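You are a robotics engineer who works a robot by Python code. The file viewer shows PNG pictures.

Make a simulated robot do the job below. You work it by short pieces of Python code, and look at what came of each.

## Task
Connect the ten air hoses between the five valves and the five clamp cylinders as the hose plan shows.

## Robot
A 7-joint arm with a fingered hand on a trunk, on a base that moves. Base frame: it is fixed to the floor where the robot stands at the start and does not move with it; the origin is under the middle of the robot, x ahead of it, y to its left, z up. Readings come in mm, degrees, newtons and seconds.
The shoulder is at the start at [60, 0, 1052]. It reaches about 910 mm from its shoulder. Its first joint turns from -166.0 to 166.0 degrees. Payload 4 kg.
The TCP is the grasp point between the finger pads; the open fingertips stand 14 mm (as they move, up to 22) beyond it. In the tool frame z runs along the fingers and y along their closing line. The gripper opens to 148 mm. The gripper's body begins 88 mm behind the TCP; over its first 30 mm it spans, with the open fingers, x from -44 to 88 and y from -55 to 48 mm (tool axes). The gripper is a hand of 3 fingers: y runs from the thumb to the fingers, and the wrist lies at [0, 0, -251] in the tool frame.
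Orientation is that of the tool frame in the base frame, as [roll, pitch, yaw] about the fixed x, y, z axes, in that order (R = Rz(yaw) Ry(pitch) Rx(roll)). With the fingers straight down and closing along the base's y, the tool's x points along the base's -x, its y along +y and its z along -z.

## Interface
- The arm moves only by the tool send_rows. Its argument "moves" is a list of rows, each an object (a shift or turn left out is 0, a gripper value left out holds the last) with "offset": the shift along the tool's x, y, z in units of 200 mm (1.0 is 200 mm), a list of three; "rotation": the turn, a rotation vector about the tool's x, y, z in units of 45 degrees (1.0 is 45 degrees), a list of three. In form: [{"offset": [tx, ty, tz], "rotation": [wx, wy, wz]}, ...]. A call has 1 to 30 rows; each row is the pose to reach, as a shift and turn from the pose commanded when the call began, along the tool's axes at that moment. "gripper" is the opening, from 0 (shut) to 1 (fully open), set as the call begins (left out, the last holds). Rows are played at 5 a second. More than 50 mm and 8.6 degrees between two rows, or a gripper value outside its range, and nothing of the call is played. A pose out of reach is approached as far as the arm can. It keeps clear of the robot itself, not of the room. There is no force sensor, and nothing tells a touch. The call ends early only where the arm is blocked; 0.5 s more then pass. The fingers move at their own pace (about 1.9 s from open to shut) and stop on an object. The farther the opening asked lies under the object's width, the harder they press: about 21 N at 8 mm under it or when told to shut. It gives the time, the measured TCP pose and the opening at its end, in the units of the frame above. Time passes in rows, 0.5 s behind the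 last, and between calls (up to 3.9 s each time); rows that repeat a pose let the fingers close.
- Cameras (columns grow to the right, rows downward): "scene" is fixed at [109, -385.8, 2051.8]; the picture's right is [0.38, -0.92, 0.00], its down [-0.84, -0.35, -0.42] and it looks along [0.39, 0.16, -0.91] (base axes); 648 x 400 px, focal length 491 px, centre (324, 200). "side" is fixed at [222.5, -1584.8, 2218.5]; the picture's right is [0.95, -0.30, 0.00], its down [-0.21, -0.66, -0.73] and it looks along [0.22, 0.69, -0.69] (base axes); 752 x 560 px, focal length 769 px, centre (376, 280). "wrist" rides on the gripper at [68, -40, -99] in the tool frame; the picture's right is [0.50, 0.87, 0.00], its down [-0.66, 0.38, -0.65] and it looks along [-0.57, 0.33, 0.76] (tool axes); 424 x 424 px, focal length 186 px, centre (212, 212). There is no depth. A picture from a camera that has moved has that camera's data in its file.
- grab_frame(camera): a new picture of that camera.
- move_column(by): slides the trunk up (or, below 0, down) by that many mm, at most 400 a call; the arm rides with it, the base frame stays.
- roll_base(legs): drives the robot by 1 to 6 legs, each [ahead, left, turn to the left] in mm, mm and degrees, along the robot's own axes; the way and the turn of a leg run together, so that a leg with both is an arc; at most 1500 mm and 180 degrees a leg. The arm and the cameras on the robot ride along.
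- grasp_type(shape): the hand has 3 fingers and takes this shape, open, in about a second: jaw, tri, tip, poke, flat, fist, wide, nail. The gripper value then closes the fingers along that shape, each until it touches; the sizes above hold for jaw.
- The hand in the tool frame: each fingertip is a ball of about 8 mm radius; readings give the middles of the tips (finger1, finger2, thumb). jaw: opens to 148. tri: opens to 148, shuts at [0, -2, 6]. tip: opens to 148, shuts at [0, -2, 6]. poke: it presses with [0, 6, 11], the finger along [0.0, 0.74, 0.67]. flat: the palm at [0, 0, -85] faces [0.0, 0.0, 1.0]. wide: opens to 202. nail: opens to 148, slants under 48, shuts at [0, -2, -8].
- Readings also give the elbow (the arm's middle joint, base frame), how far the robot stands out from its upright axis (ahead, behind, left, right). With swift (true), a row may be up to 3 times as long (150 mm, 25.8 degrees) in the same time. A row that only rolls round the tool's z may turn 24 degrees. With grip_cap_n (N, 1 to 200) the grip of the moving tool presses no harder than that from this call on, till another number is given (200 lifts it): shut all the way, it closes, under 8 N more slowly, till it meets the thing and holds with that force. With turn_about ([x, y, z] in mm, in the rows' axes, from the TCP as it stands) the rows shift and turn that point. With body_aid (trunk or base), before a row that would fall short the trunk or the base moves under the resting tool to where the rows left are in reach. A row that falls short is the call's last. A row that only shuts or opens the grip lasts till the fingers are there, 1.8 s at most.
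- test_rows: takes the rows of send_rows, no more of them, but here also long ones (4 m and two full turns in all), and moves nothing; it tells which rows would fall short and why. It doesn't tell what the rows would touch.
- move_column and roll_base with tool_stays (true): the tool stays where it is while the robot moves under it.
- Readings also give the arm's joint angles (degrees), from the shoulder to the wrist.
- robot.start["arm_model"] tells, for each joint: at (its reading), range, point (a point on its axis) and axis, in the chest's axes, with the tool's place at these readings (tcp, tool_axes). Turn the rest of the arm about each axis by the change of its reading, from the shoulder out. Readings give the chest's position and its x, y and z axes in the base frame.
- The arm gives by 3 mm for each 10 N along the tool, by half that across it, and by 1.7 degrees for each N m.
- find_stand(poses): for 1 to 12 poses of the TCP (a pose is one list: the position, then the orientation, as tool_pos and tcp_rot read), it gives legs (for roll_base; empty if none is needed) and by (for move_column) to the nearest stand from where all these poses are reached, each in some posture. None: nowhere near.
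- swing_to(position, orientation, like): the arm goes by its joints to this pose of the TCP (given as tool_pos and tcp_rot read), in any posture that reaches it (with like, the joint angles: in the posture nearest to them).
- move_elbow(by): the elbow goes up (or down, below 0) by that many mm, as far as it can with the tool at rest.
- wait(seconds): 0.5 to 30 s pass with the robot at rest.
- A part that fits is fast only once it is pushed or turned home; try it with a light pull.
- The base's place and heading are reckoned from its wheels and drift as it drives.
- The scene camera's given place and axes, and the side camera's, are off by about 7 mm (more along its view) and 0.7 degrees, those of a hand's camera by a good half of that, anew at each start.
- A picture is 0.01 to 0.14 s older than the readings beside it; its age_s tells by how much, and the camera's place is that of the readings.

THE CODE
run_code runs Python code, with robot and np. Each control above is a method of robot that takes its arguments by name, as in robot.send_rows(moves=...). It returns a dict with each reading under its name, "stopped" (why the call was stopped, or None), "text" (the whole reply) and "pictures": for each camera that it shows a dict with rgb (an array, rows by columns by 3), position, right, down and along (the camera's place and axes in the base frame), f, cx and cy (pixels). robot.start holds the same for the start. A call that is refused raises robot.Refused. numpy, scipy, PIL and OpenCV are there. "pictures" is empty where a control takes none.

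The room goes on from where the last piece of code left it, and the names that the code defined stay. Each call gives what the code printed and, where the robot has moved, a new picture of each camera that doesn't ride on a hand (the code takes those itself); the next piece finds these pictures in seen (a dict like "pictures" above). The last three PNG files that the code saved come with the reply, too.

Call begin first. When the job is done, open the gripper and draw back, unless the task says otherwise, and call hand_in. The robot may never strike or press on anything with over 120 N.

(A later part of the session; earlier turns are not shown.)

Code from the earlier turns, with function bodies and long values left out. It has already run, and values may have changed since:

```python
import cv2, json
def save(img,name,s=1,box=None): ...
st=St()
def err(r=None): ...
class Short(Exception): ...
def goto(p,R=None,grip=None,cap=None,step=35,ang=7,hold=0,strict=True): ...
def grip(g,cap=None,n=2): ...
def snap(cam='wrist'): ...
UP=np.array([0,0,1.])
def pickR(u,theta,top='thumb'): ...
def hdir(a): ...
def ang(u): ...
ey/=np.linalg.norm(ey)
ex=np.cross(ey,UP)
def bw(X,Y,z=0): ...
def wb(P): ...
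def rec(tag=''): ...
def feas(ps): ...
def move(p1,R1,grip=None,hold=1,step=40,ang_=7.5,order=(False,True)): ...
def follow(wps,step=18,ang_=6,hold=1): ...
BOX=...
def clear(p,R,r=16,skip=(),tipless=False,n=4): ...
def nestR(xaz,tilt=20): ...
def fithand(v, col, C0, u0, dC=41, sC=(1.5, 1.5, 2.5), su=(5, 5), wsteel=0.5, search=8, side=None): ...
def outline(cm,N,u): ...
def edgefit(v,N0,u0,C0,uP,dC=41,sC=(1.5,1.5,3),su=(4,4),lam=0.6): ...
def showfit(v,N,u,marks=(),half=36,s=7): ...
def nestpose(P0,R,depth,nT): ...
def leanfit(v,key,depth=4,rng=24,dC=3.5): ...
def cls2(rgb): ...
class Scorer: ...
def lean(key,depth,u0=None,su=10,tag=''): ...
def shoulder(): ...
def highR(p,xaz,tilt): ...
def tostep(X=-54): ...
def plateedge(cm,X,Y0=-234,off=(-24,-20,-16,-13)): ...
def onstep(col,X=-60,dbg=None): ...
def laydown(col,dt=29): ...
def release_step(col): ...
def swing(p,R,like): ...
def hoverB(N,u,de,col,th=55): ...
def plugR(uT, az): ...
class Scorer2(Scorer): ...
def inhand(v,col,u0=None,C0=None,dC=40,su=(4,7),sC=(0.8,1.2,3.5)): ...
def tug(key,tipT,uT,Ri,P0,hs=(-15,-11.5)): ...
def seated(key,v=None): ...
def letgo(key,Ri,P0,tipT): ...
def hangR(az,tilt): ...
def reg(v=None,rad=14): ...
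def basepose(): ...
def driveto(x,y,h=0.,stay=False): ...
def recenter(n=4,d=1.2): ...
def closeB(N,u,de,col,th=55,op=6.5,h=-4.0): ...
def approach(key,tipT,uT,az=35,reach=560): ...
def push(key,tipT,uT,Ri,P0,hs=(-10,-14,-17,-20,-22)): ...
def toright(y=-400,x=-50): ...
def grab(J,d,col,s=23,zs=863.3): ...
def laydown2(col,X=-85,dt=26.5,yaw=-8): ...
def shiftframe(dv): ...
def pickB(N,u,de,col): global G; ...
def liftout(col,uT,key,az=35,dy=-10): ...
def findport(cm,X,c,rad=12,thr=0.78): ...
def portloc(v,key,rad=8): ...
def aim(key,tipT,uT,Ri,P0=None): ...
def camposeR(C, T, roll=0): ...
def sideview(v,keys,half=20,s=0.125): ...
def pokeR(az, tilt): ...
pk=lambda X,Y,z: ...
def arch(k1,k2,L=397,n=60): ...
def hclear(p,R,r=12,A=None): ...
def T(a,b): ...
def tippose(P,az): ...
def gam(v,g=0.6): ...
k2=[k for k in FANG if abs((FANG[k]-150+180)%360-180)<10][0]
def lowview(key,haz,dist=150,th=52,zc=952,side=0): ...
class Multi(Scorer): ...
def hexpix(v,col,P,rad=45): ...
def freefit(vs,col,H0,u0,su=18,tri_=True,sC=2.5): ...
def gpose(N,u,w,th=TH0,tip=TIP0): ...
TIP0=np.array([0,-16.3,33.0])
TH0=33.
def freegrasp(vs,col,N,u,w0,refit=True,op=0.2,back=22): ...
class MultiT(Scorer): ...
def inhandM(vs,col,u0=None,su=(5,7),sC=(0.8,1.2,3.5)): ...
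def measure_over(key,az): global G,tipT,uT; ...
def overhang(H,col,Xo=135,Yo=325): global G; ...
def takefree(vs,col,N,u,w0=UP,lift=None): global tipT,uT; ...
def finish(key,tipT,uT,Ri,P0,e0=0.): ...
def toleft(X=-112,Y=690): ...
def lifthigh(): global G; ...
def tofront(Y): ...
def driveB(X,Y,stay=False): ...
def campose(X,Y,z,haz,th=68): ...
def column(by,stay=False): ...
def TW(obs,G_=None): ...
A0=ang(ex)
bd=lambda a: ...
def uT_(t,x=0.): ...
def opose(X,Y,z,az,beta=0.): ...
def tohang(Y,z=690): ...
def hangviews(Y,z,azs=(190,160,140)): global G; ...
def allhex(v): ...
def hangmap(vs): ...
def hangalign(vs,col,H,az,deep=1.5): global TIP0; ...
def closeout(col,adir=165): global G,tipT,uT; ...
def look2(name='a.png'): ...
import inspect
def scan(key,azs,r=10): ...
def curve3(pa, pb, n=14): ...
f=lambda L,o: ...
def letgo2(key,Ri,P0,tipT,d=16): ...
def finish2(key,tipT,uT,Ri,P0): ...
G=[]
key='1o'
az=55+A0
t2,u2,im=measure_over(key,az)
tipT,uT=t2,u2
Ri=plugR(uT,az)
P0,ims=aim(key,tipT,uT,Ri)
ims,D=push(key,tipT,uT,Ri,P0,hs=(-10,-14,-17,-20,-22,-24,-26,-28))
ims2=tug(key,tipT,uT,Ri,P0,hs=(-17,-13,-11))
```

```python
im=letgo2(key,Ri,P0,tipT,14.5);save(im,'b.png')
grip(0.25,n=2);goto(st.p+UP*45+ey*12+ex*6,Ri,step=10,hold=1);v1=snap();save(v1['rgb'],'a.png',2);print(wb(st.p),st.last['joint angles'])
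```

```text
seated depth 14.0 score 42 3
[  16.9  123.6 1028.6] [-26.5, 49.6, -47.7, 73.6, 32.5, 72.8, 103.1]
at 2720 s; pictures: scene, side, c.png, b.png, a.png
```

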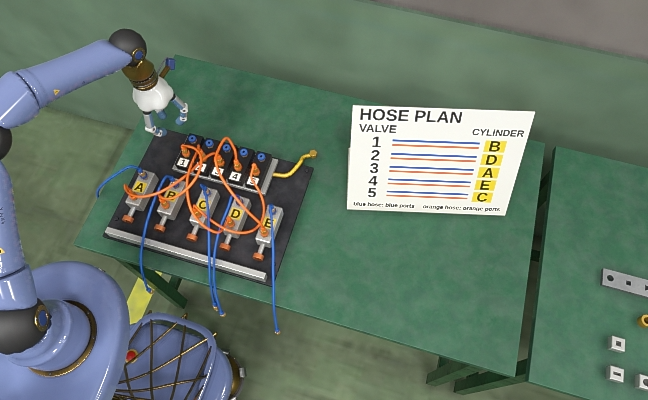

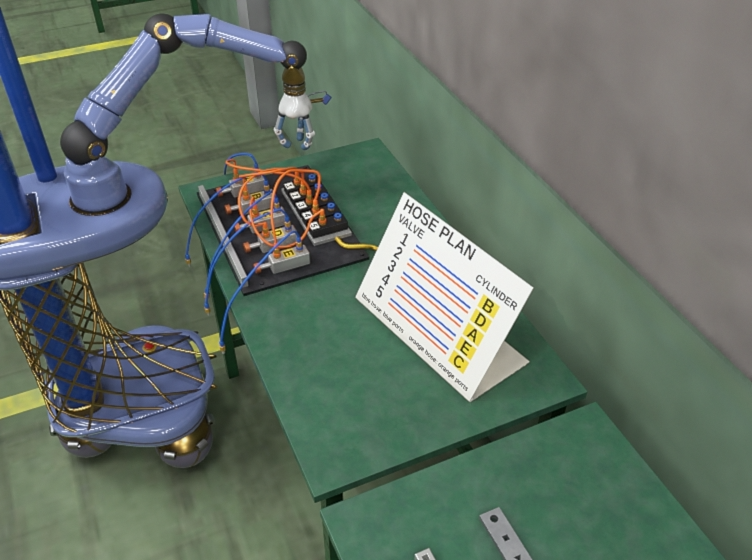

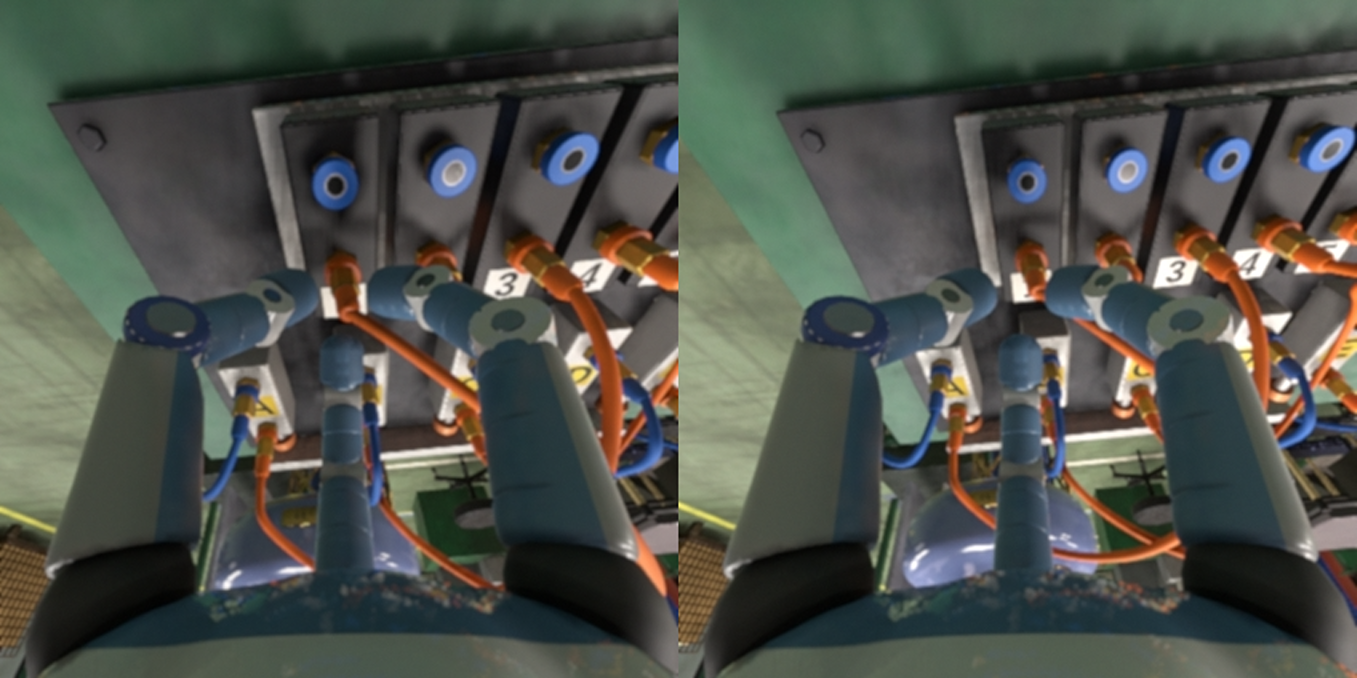

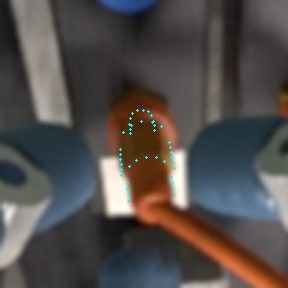

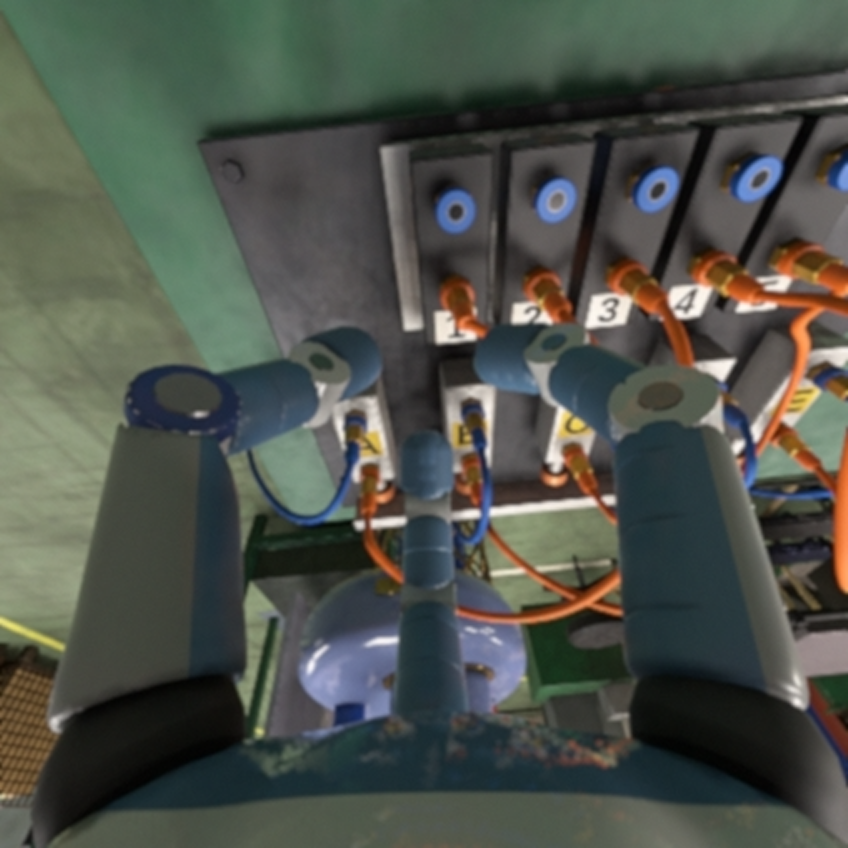

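```python
a=seen['scene']['rgb'][110:345,90:320]
save(cv2.resize(a,None,fx=4.5,fy=4.5,interpolation=cv2.INTER_CUBIC),'a.png',1)
```

```text
at 2720 s; pictures: a.png
```

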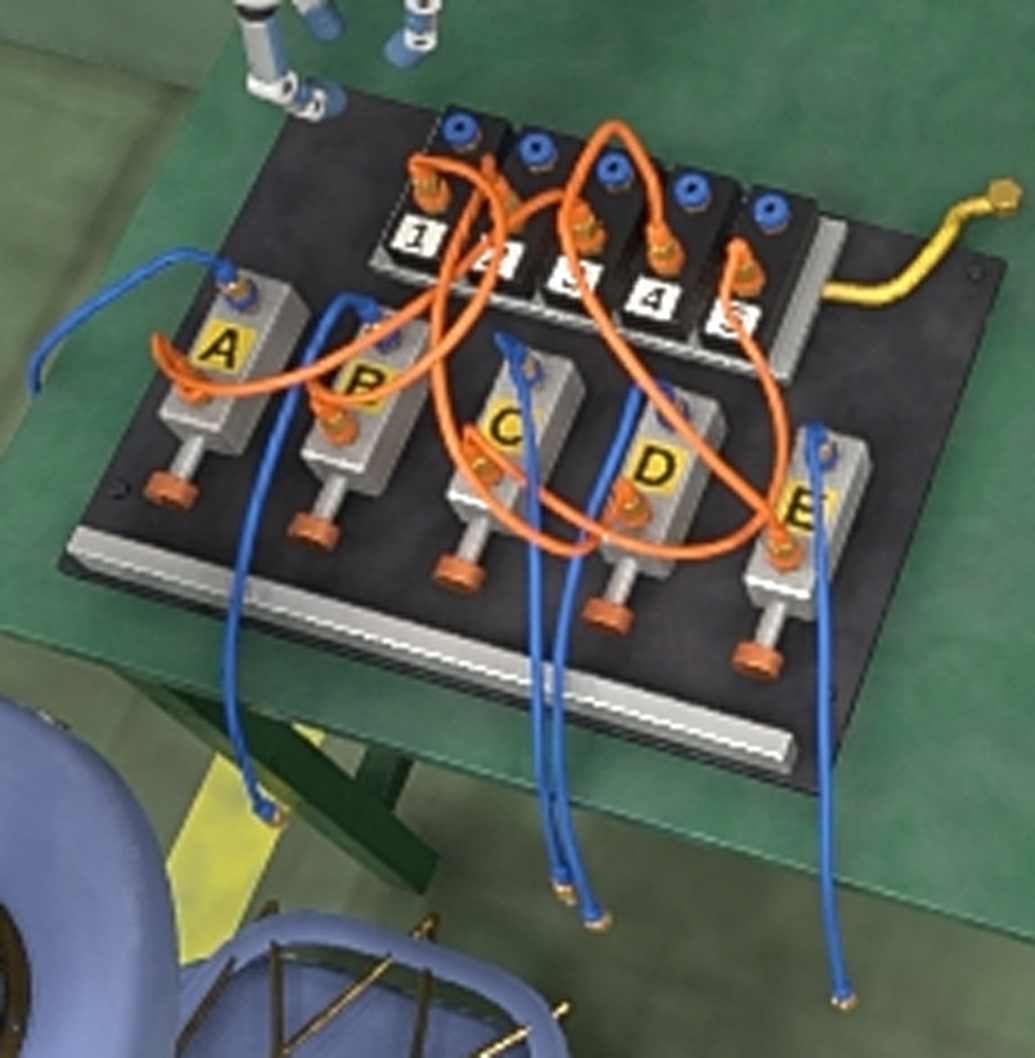

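```python
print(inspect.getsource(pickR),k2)
for (X,Y,z,h) in ((100,230,965,250),(70,250,965,260),(110,200,975,240),(60,260,960,270)):
    p,R=campose(X,Y,z,h+A0,th=62);c=np.array([-0.57,0.33,0.76]);
    o,t=feas([(p,R)]);print((X,Y,z,h),wb(p),'wrist',wb(p-R[:,2]*251),'look',ang(R@c)-A0,(R@c)[2].round(2),clear(p,R,12,n=2),o,t[:150])
```

```text
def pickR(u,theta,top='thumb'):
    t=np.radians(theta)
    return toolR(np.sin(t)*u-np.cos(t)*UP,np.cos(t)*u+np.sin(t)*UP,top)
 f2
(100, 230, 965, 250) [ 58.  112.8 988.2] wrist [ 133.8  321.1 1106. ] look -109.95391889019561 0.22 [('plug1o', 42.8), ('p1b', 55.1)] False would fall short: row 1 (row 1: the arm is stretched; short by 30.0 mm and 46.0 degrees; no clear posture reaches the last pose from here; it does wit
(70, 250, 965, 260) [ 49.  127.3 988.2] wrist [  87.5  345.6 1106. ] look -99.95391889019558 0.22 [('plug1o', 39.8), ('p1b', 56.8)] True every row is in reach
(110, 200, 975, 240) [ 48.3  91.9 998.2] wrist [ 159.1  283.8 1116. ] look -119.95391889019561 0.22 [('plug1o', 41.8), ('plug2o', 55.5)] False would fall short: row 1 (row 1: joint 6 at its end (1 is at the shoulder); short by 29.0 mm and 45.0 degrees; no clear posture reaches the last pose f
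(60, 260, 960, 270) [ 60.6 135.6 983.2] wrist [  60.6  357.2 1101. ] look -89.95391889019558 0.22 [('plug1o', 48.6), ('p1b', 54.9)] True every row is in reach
at 2720 s; pictures: scene, side
```

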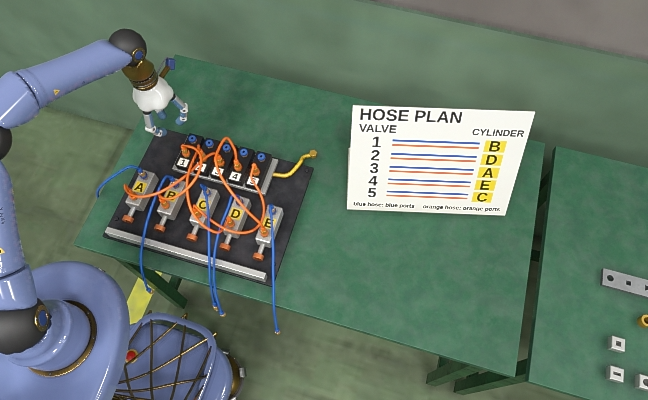

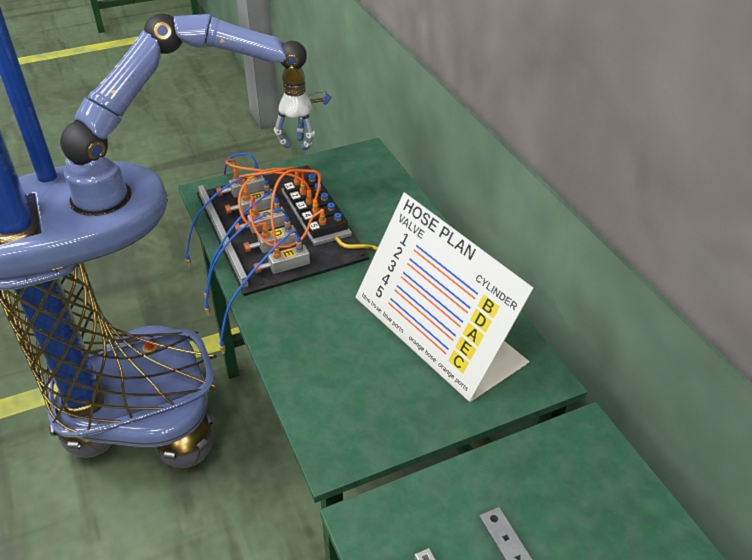

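```python
follow([(bw(40,190,1060),Ri)],step=15,hold=0)
p,R=campose(75,300,1010,265+A0,th=64);move(p,R,grip=0.17,hold=0,order=(False,));print(st.last['joint angles'])
LV=[]
for (X,Y,z,h) in ((85,200,955,263),(88,130,955,263),(88,60,955,263)):
    p,R=campose(X,Y,z,h+A0,th=64);print(clear(p,R,12,n=2))
    try: goto(p,R,step=12,hold=2);LV.append(snap())
    except Short: break
save(np.hstack([g['rgb'] for g in LV]),'a.png',1.15)
```

```text
short would fall short: row 6, 7, 8, 9, 10, 11, 12, 13, 14, 15, 16, 17, 18 (row 6: joint 6 at its end (1 is at the shoulder); short by 3.0 mm and 7.0 degrees; another posture of the arm reaches the last pos
Traceback (most recent call last):
  File "code324", line 2, in <module>
    p,R=campose(75,300,1010,265+A0,th=64);move(p,R,grip=0.17,hold=0,order=(False,));print(st.last['joint angles'])
                                          ~~~~^^^^^^^^^^^^^^^^^^^^^^^^^^^^^^^^^^^^^
  File "code49", line 16, in move
    raise Short()
Short
at 2722 s; pictures: scene, side
```

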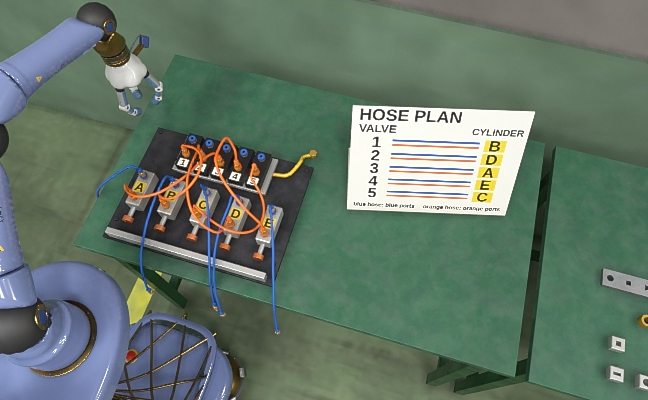

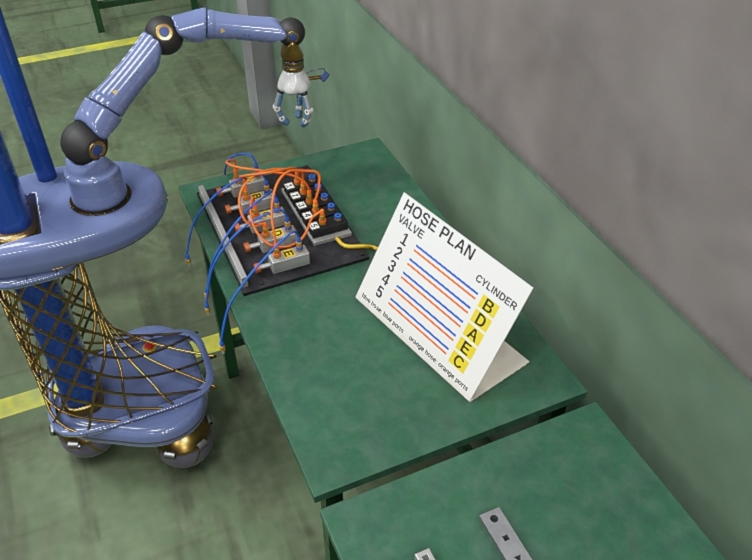

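```python
R1=pickR(hdir(268+A0),8,k2);move(bw(20,230,1080),R1,grip=0.17,hold=0,order=(False,));print(st.last['joint angles'])
p,R=campose(60,320,1030,270+A0,th=60);move(p,R,hold=0,order=(False,));print(st.last['joint angles'])
LV=[]
for (X,Y,z,h) in ((80,200,958,270),(85,130,958,270),(85,60,958,270)):
    p,R=campose(X,Y,z,h+A0,th=62);print(clear(p,R,12,n=2))
    try: goto(p,R,step=12,hold=2);LV.append(snap())
    except Short: break
if LV: save(np.hstack([g['rgb'] for g in LV]),'a.png',1.15)
```

```text
[-30.3, 42.9, -31.6, 67.4, 13.7, 75.5, 33.0]
[-39.3, 75.2, -48.3, 38.9, -11.2, 92.1, 44.9]
[('plug1o', 32.1), ('p1b', 48.5)]
[('plug2o', 32.8), ('p1b', 38.5)]
[('p2b', 33.5), ('plug3o', 34.4)]
at 2735 s; pictures: scene, side, a.png
```

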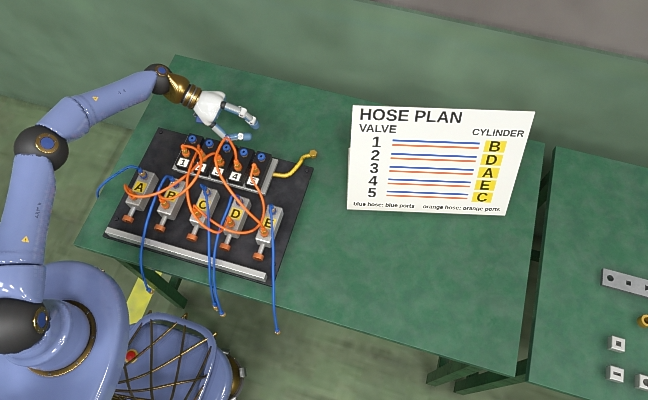

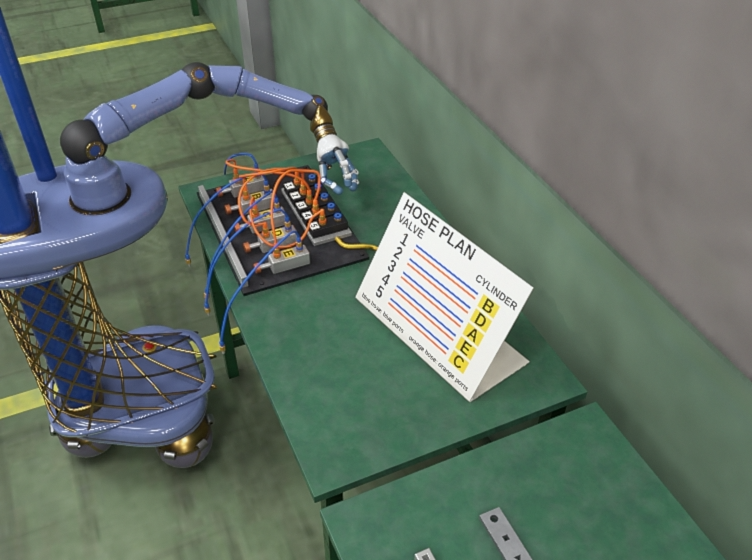

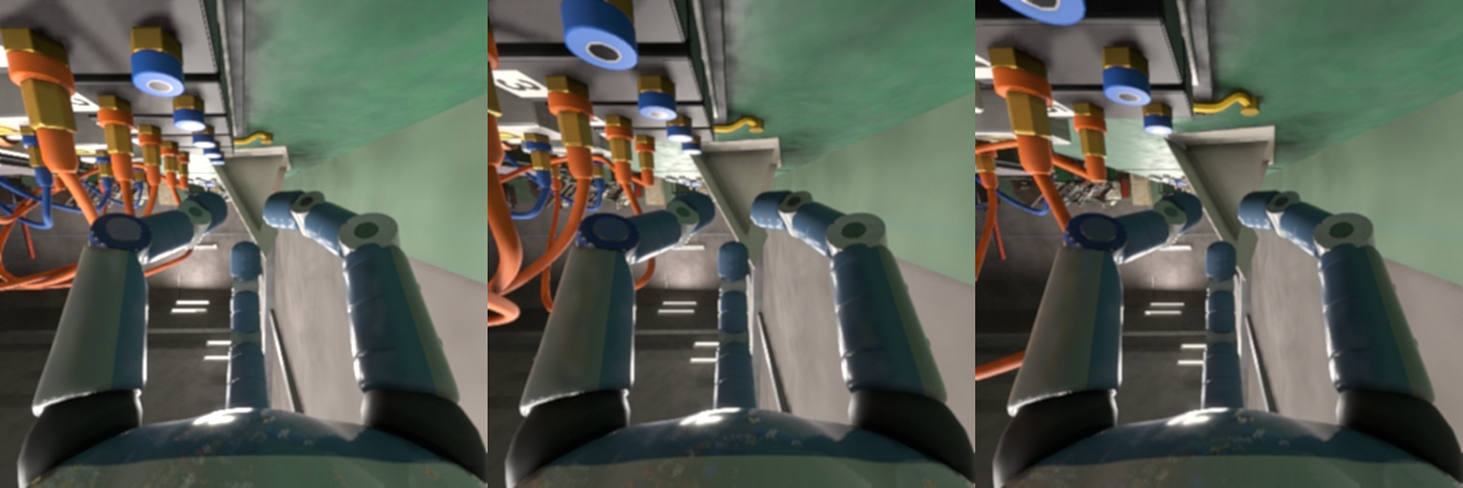

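```python
save(np.hstack([sideview(gam(LV[0],0.7),['1o','2o']),sideview(gam(LV[1],0.7),['3o']),sideview(gam(LV[2],0.7),['4o','5o'])]),'b.png',0.9)
p,R=campose(80,220,975,270+A0,th=62);goto(p,R,step=15,hold=0)
p,R=campose(60,320,1050,270+A0,th=58);goto(p,R,step=15,hold=0)
move(bw(-10,220,1140),pickR(hdir(268+A0),8,k2),hold=0,order=(False,));print(st.last['joint angles'])
```

```text
[-34.0, 35.5, -36.0, 70.3, 12.3, 80.2, 31.9]
at 2742 s; pictures: scene, side, b.png
```

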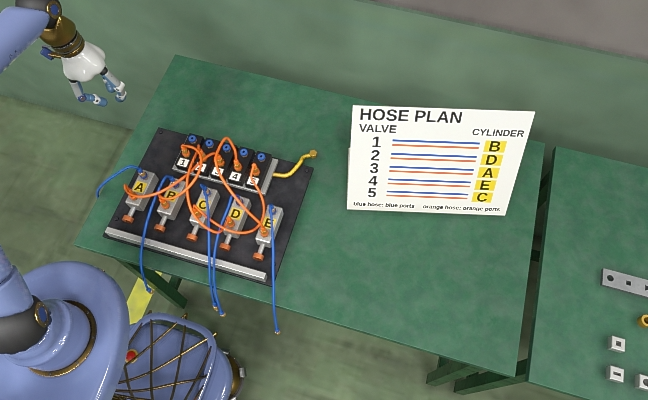

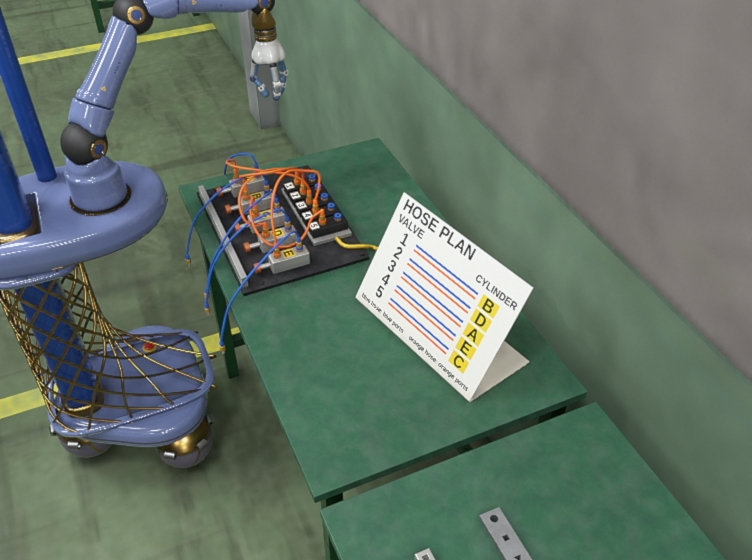

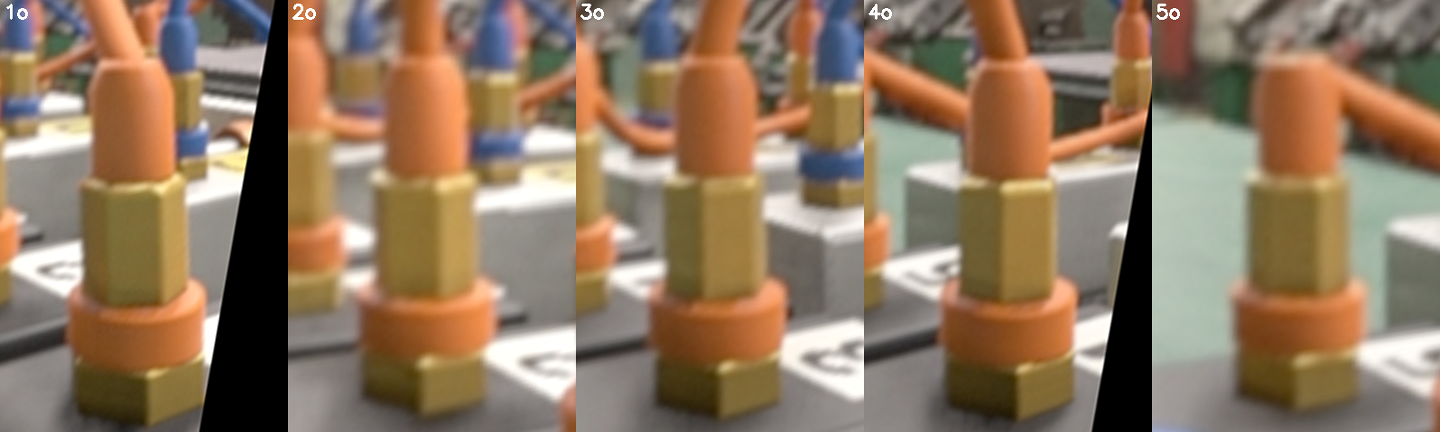

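```python
print(BOX['bench'])
for a in (170,180,190,200,212):
    pg,Rg,w=gpose(bw(-345,111,697),-UP,bd(a),TH0,TIP0);print(a,clear(pg,Rg,22,n=1),clear(pg,Rg,10,n=1))
def tohang(Y,z=690,az=200):
    b,h=basepose();move(b+hdir(h)*520+UP*1200,hangR(h+170,15),grip=0.2,hold=0,order=(False,))
    driveB(-1010,Y)
    move(bw(-480,Y-20,z+300),hangR(A0+az,25),hold=0,order=(False,));column(-300);recenter()
def hangviews(Y,z,L=((-440,-75,20,205),(-425,-30,25,190),(-425,15,30,180)),t=28):
    global G
    G=[]
    for X,dY,dz,a in L:
        goto(bw(X,Y+dY,z+dz),hangR(A0+a,t),step=20,hold=2);rec('v')
    im=np.hstack([g['rgb'] for g in G]).copy();save(im,'a.png',1.15);print(st.last['joint angles'])
tohang(130,730);hangviews(111,719);hangmap(G)
```

```text
((-309.5, 400), (-900, 300), (700, 850.5))
170 [('bench', 15.1)] [('bench', 21.0)]
180 [('bench', 18.3)] [('bench', 23.3)]
190 [('bench', 15.1)] [('bench', 21.0)]
200 [('bench', 9.6)] [('bench', 13.4)]
212 [('bench', 0.3)] [('bench', 4.7)]
base [-436.4, 98.5, 6.4]
column [-287.0, 303.0] [-12.5, 15.8, -21.8, 121.4, 40.9, 27.0, -63.0] [-478.1  108.9  732.1]
recenter [-1.1 -0.1 -1.2] [-0.02, 0.04, -0.15]
v gap 29.6 tips [[19.4, 10.8, 6.2], [-19.9, 11.0, 6.1], [-0.1, -23.1, 6.8]] e [ 1.1 -0.6 -1.5] tipz [737.1 737.2 720.7]
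v gap 29.6 tips [[19.4, 10.8, 6.2], [-19.9, 11.0, 6.1], [-0.1, -23.1, 6.8]] e [-0.4 -0.1 -0.7] tipz [743.  743.  726.5]
v gap 29.6 tips [[19.4, 10.8, 6.2], [-19.9, 11.0, 6.1], [-0.1, -23.1, 6.8]] e [-0.6  0.   0.3] tipz [748.9 749.1 732.4]
[-30.1, 21.2, -34.0, 114.0, 32.2, 22.7, -27.8]
('b', [-343.0, -110.0, 712.0], 0.8, (1, 2))
('b', [-345.0, -105.0, 713.0], 0.2, (0, 2))
('b', [-347.0, -104.0, 715.0], 0.6, (0, 1))
('b', [-331.0, -97.0, 751.0], 0.8, (1, 2))
('b', [-334.0, -92.0, 752.0], 0.5, (0, 2))
('b', [-337.0, -90.0, 754.0], 0.3, (0, 1))
at 2759 s; pictures: scene, side, a.png
```

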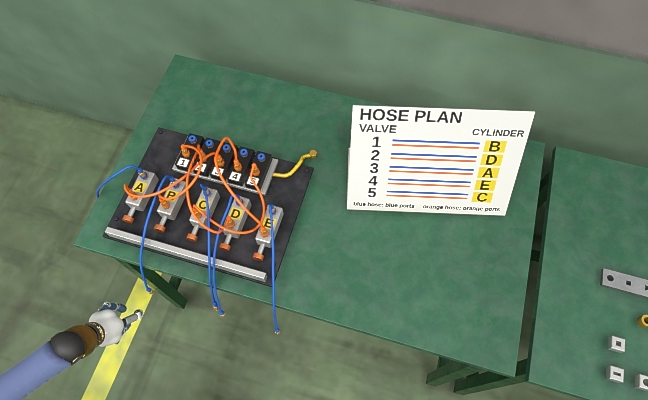

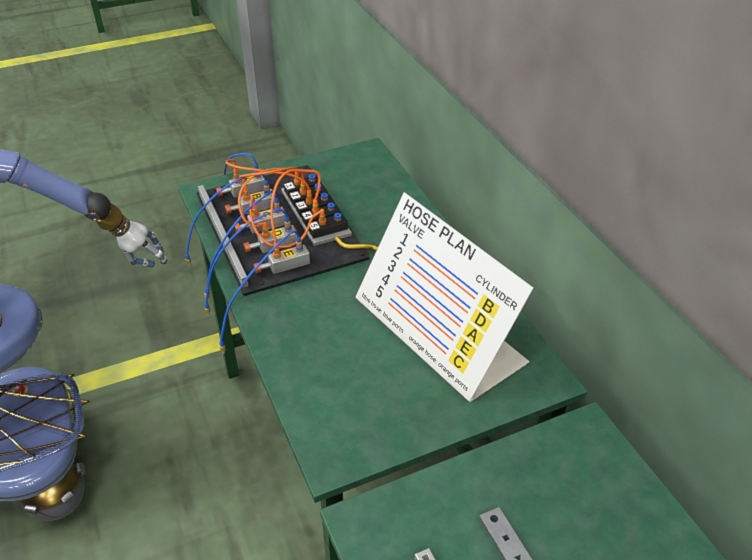

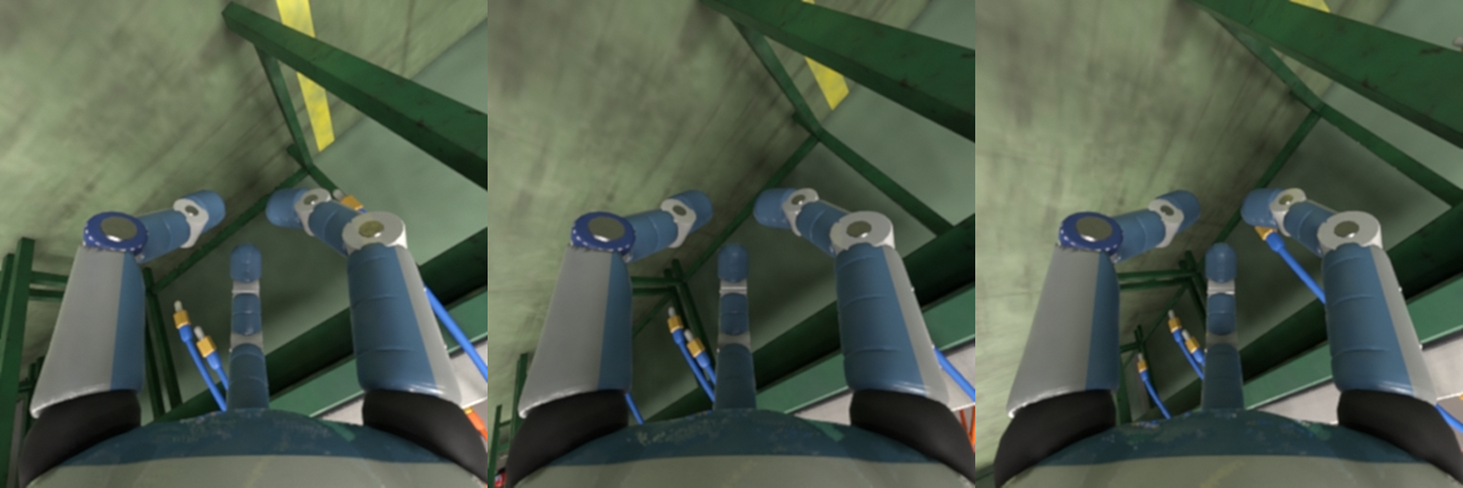

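```python
hangviews(111,719,L=((-420,35,15,190),(-415,-15,65,185),(-410,-55,55,195)));hangmap(G)
```

```text
v gap 29.6 tips [[19.4, 10.8, 6.2], [-19.9, 11.0, 6.1], [-0.1, -23.1, 6.8]] e [1.2 1.3 0.5] tipz [734.1 734.2 717.7]
v gap 29.6 tips [[19.4, 10.8, 6.2], [-19.9, 11.0, 6.1], [-0.1, -23.1, 6.8]] e [-0.2 -1.3 -0.4] tipz [783.3 783.3 766.8]
v gap 29.6 tips [[19.4, 10.8, 6.2], [-19.9, 11.0, 6.1], [-0.1, -23.1, 6.8]] e [ 0.7 -0.1 -0. ] tipz [773.6 773.7 757.2]
[-8.8, 22.1, -25.6, 105.2, 40.8, 36.1, -58.8]
('b', [-346.0, -104.0, 714.0], 0.1, (0, 1))
('b', [-346.0, -103.0, 714.0], 0.0, (0, 2))
('b', [-347.0, -102.0, 715.0], 0.0, (1, 2))
('b', [-332.0, -94.0, 751.0], 0.2, (1, 2))
('b', [-336.0, -89.0, 753.0], 0.3, (0, 1))
('b', [-336.0, -89.0, 753.0], 0.1, (0, 2))
('b', [-345.0, 109.0, 720.0], 0.6, (0, 2))
('b', [-343.0, 109.0, 717.0], 0.2, (1, 2))
('b', [-348.0, 111.0, 722.0], 0.2, (0, 1))
at 2763 s; pictures: scene, side, a.png
```

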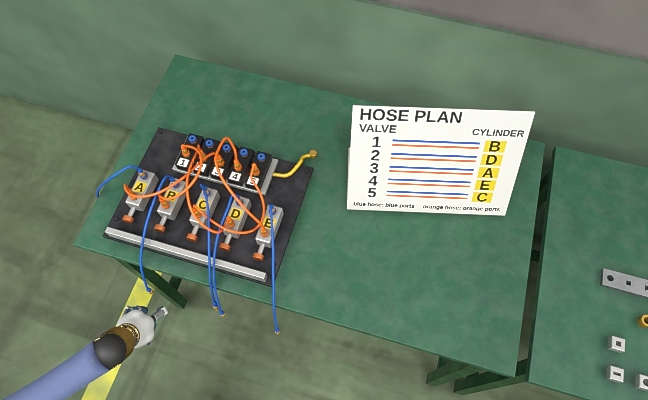

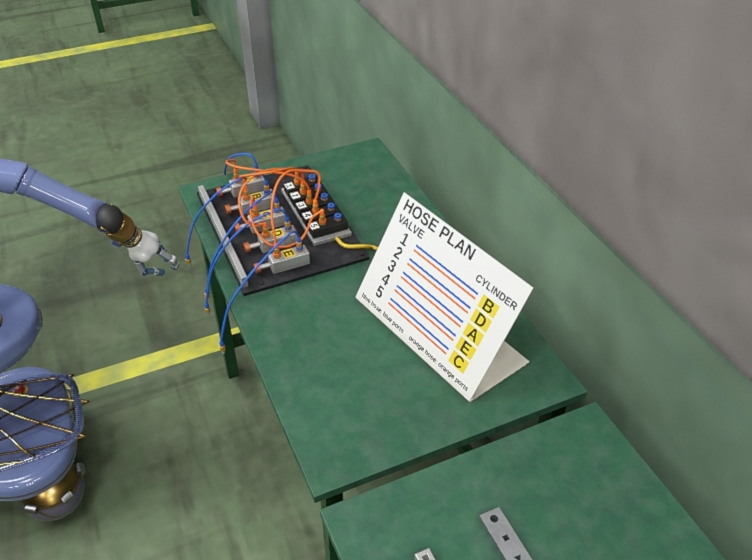

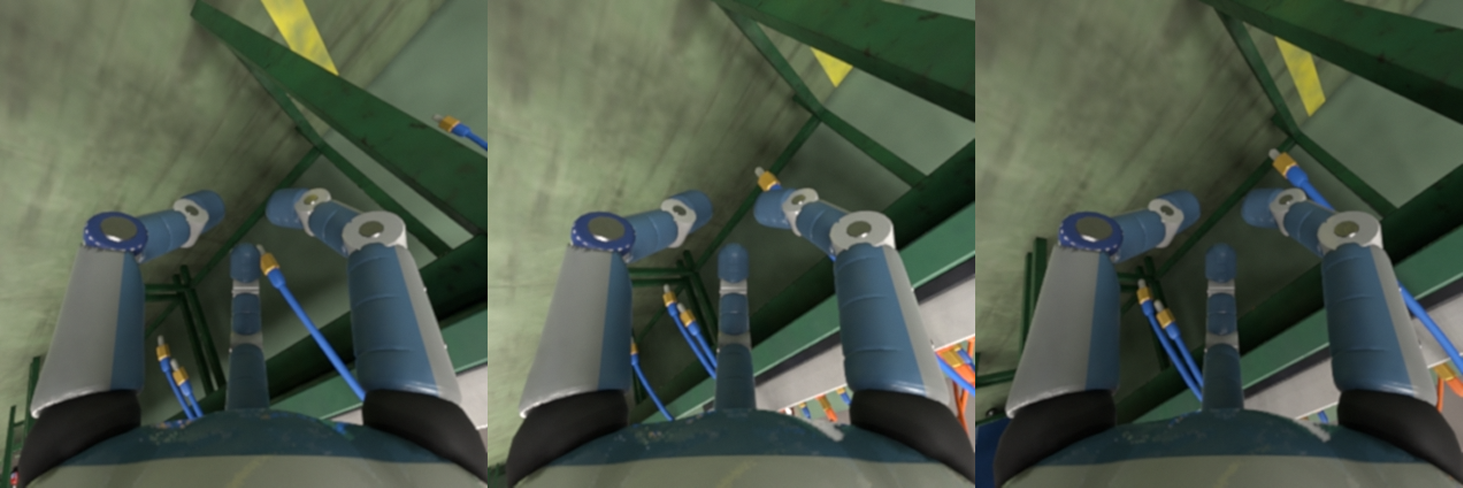

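```python
N,u=hangalign(G[:3],'b',bw(-345,109.5,720),198,deep=2.0);print(st.last['joint angles'])
```

```text
free tip [-344.7  109.3  699.4] az 81.2 dip 89.1 x [ 0.2 -0.5  2.4 -0.1  0.9] score 209
[-349.   107.4  733.9] [('bench', 11.4), ('plate', 53.6)]
near gap 29.6 tips [[19.4, 10.8, 6.2], [-19.9, 11.0, 6.1], [-0.1, -23.1, 6.8]] e [-1.4 -0.3  1. ] tipz [735.7 735.3 716.4]
free tip [-345.1  109.1  699.7] az 168.4 dip 89.2 x [ 0.1  0.1  0.3  0.9 -0.8] score 270
at gap 29.6 tips [[19.4, 10.8, 6.2], [-19.9, 11.0, 6.1], [-0.1, -23.1, 6.8]] e [ 0.1 -0.2  0. ] tipz [735.1 734.7 716.2]
at [ -0.4 -14.2  31.6] [0.0, -0.54, 0.84] [-0.5  0.8  0.2  0.1  0.5] 77
at2 gap 29.6 tips [[19.4, 10.8, 6.2], [-19.9, 11.0, 6.1], [-0.1, -23.1, 6.8]] e [ 0.3  0.2 -1.1] tipz [734.3 733.9 715.4]
[-8.6, 32.2, -19.6, 98.3, 51.8, 30.9, -65.4]
at 2769 s; pictures: scene, side, b.png, c.png, a.png
```

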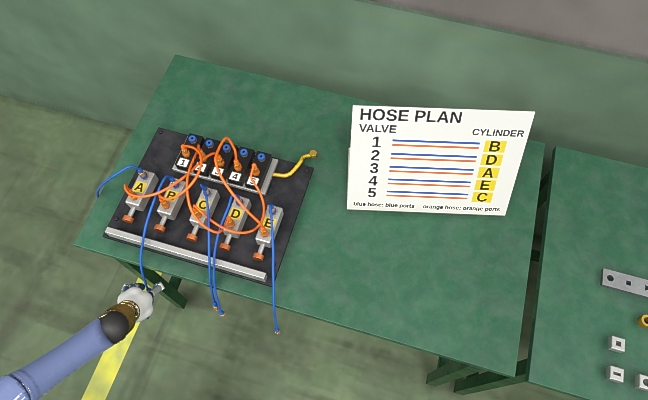

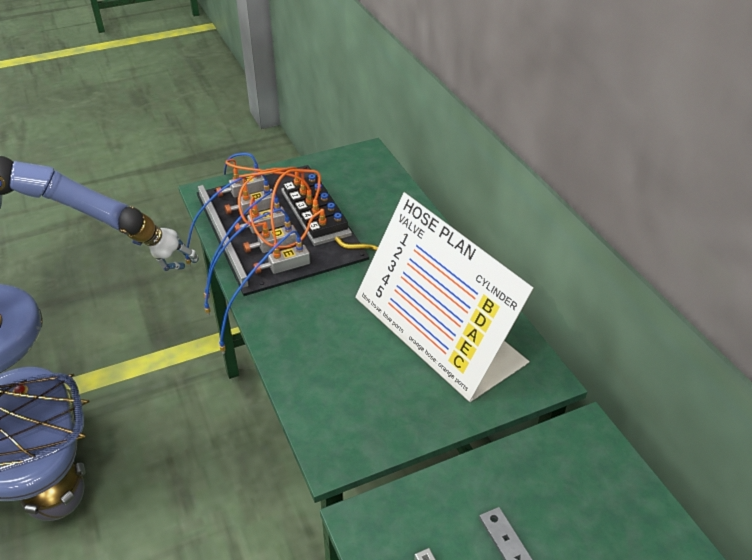

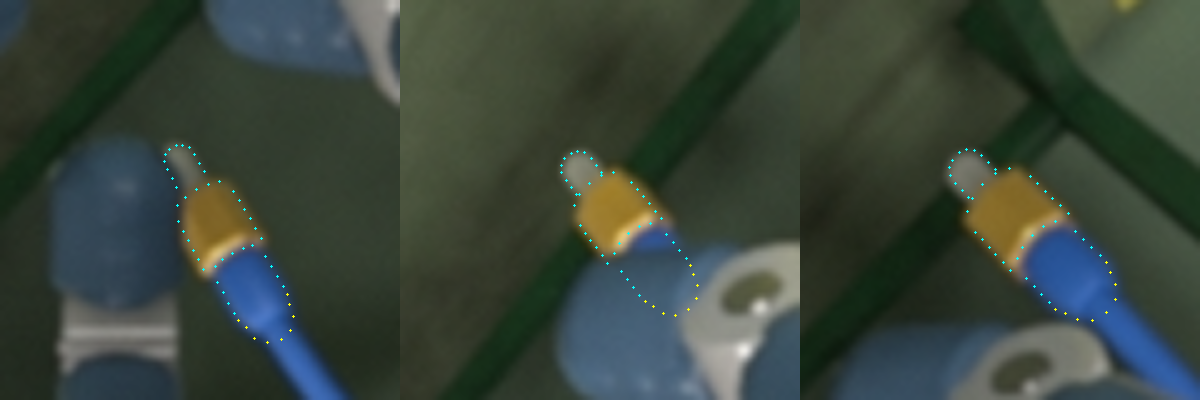

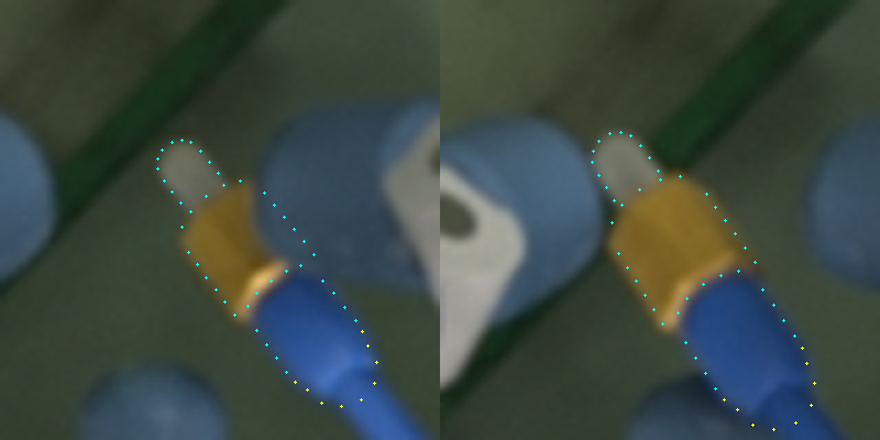

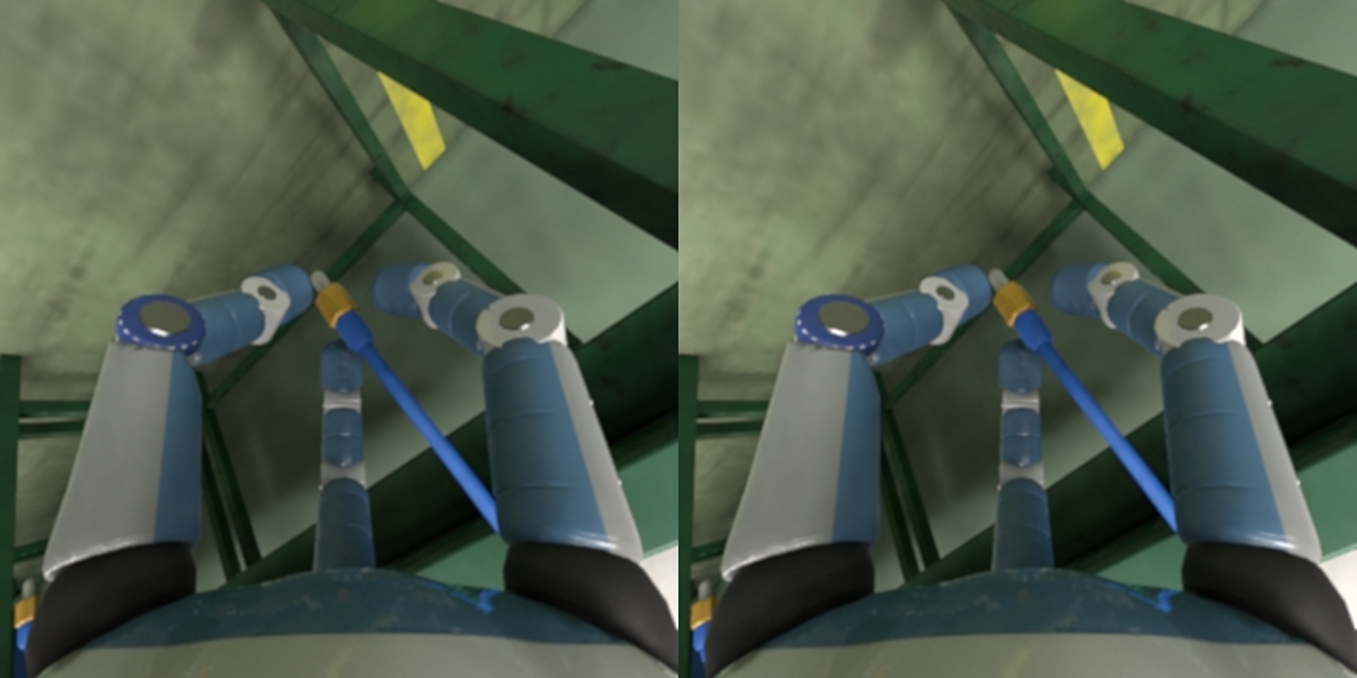

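```python
closeout('b',180)
```

```text
shut gap 11.6 tips [[9.6, 5.0, 4.1], [-10.1, 4.8, 5.1], [0.0, -10.6, 4.4]] e [ 0.3  0.2 -0.9] tipz [733.  731.8 724.3]
out gap 10.3 tips [[10.3, 5.0, 5.5], [-10.1, 4.8, 5.1], [0.5, -11.1, 5.1]] e [ 0.3  0.6 -0.2] tipz [807.6 807.5 799.2]
inhand tip [ 1.1 -8.2 43.8] u [0.03, -0.22, 0.97] x [-0.1 -0.5  4.3  1.7 11.3] score 49
at 2775 s; pictures: scene, side, b.png, a.png
```

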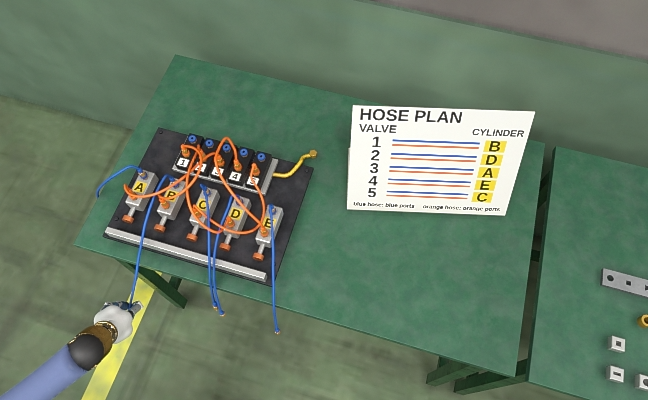

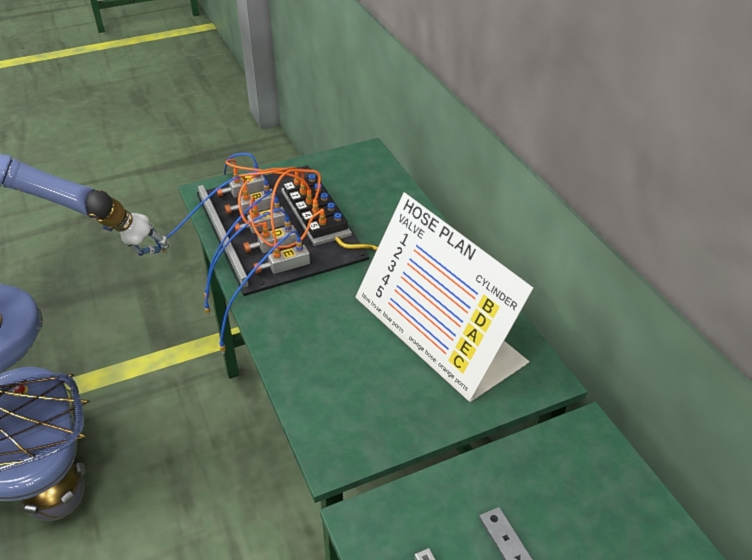

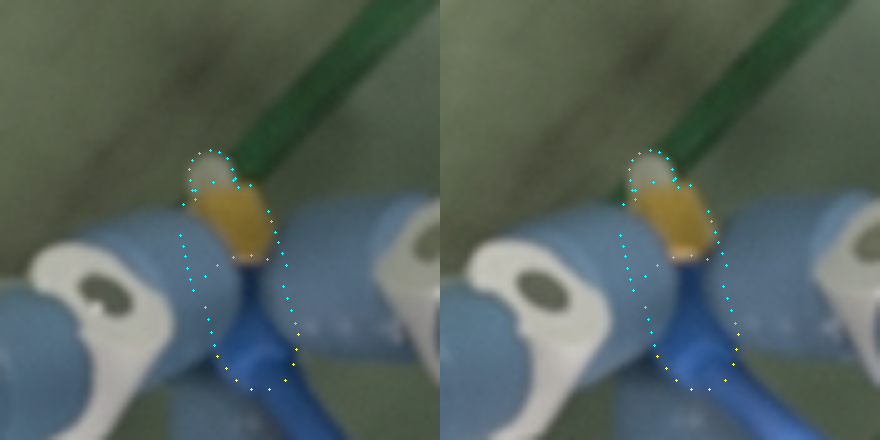

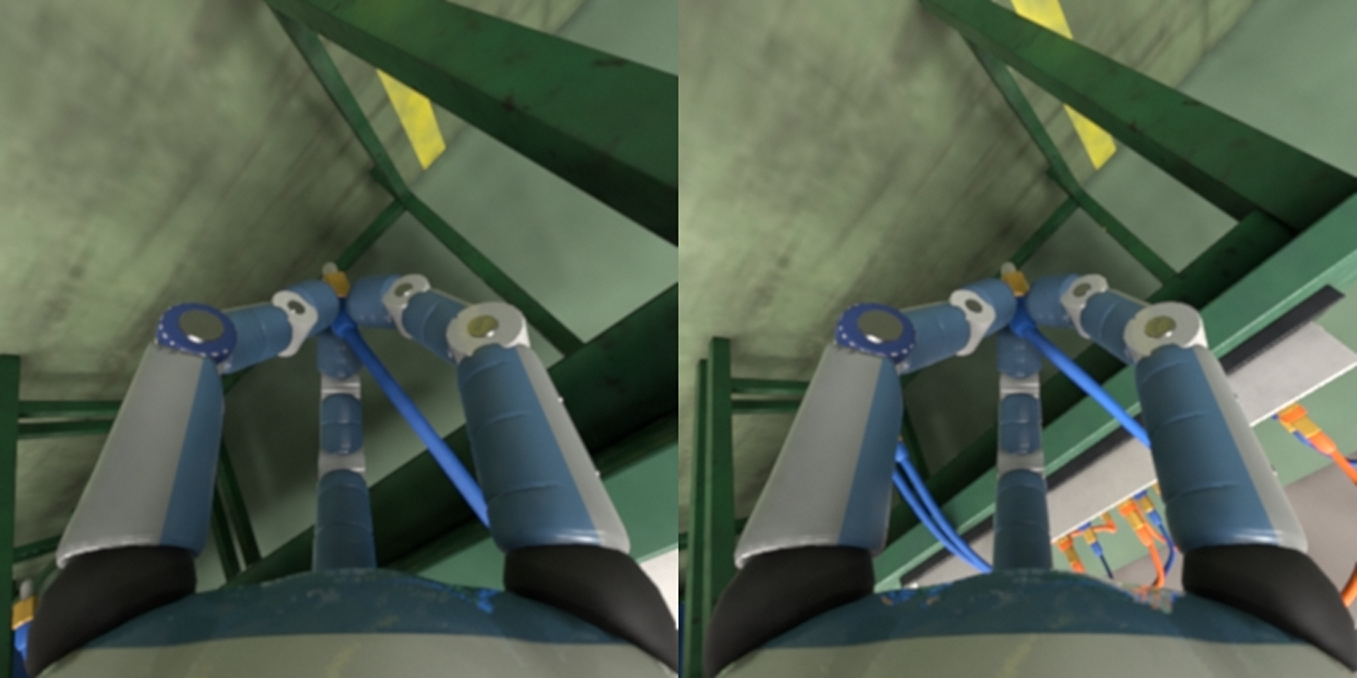

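```python
print(wb(st.p))
goto(*opose(-392,112,800,195),step=8,hold=0);column(110)
goto(*opose(-368,120,915,190),step=8,hold=0);column(100);v1=snap()
goto(*opose(-335,135,1010,182),step=8,hold=0);column(75);G=[];rec('up');print(wb(st.p),err(),st.last['joint angles'])
save(np.hstack([v1['rgb'],G[-1]['rgb']]),'a.png',1.6)
```

```text
[-412.5  101.7  809.6]
column [-397.0, 193.0] [-21.9, 28.5, -34.0, 80.2, 21.3, 64.0, -30.7] [-393.8  112.4  954.5]
column [-497.0, 93.0] [-22.0, 33.2, -34.8, 72.0, 21.6, 67.7, -23.3] [-369.4  121.8 1058.8]
column [-572.0, 18.0] [-20.9, 40.7, -35.4, 60.8, 23.6, 72.0, -13.2] [-333.9  134.6 1129.8]
up gap 10.7 tips [[10.3, 5.0, 5.5], [-10.1, 4.8, 5.1], [0.5, -11.1, 5.1]] e [0. 0. 0.] tipz [1125.2 1126.2 1122.4]
[-333.9  134.6 1129.8] (array([0., 0., 0.]), array([0., 0., 0.])) [-20.9, 40.7, -35.4, 60.8, 23.6, 72.0, -13.2]
at 2784 s; pictures: scene, side, a.png
```

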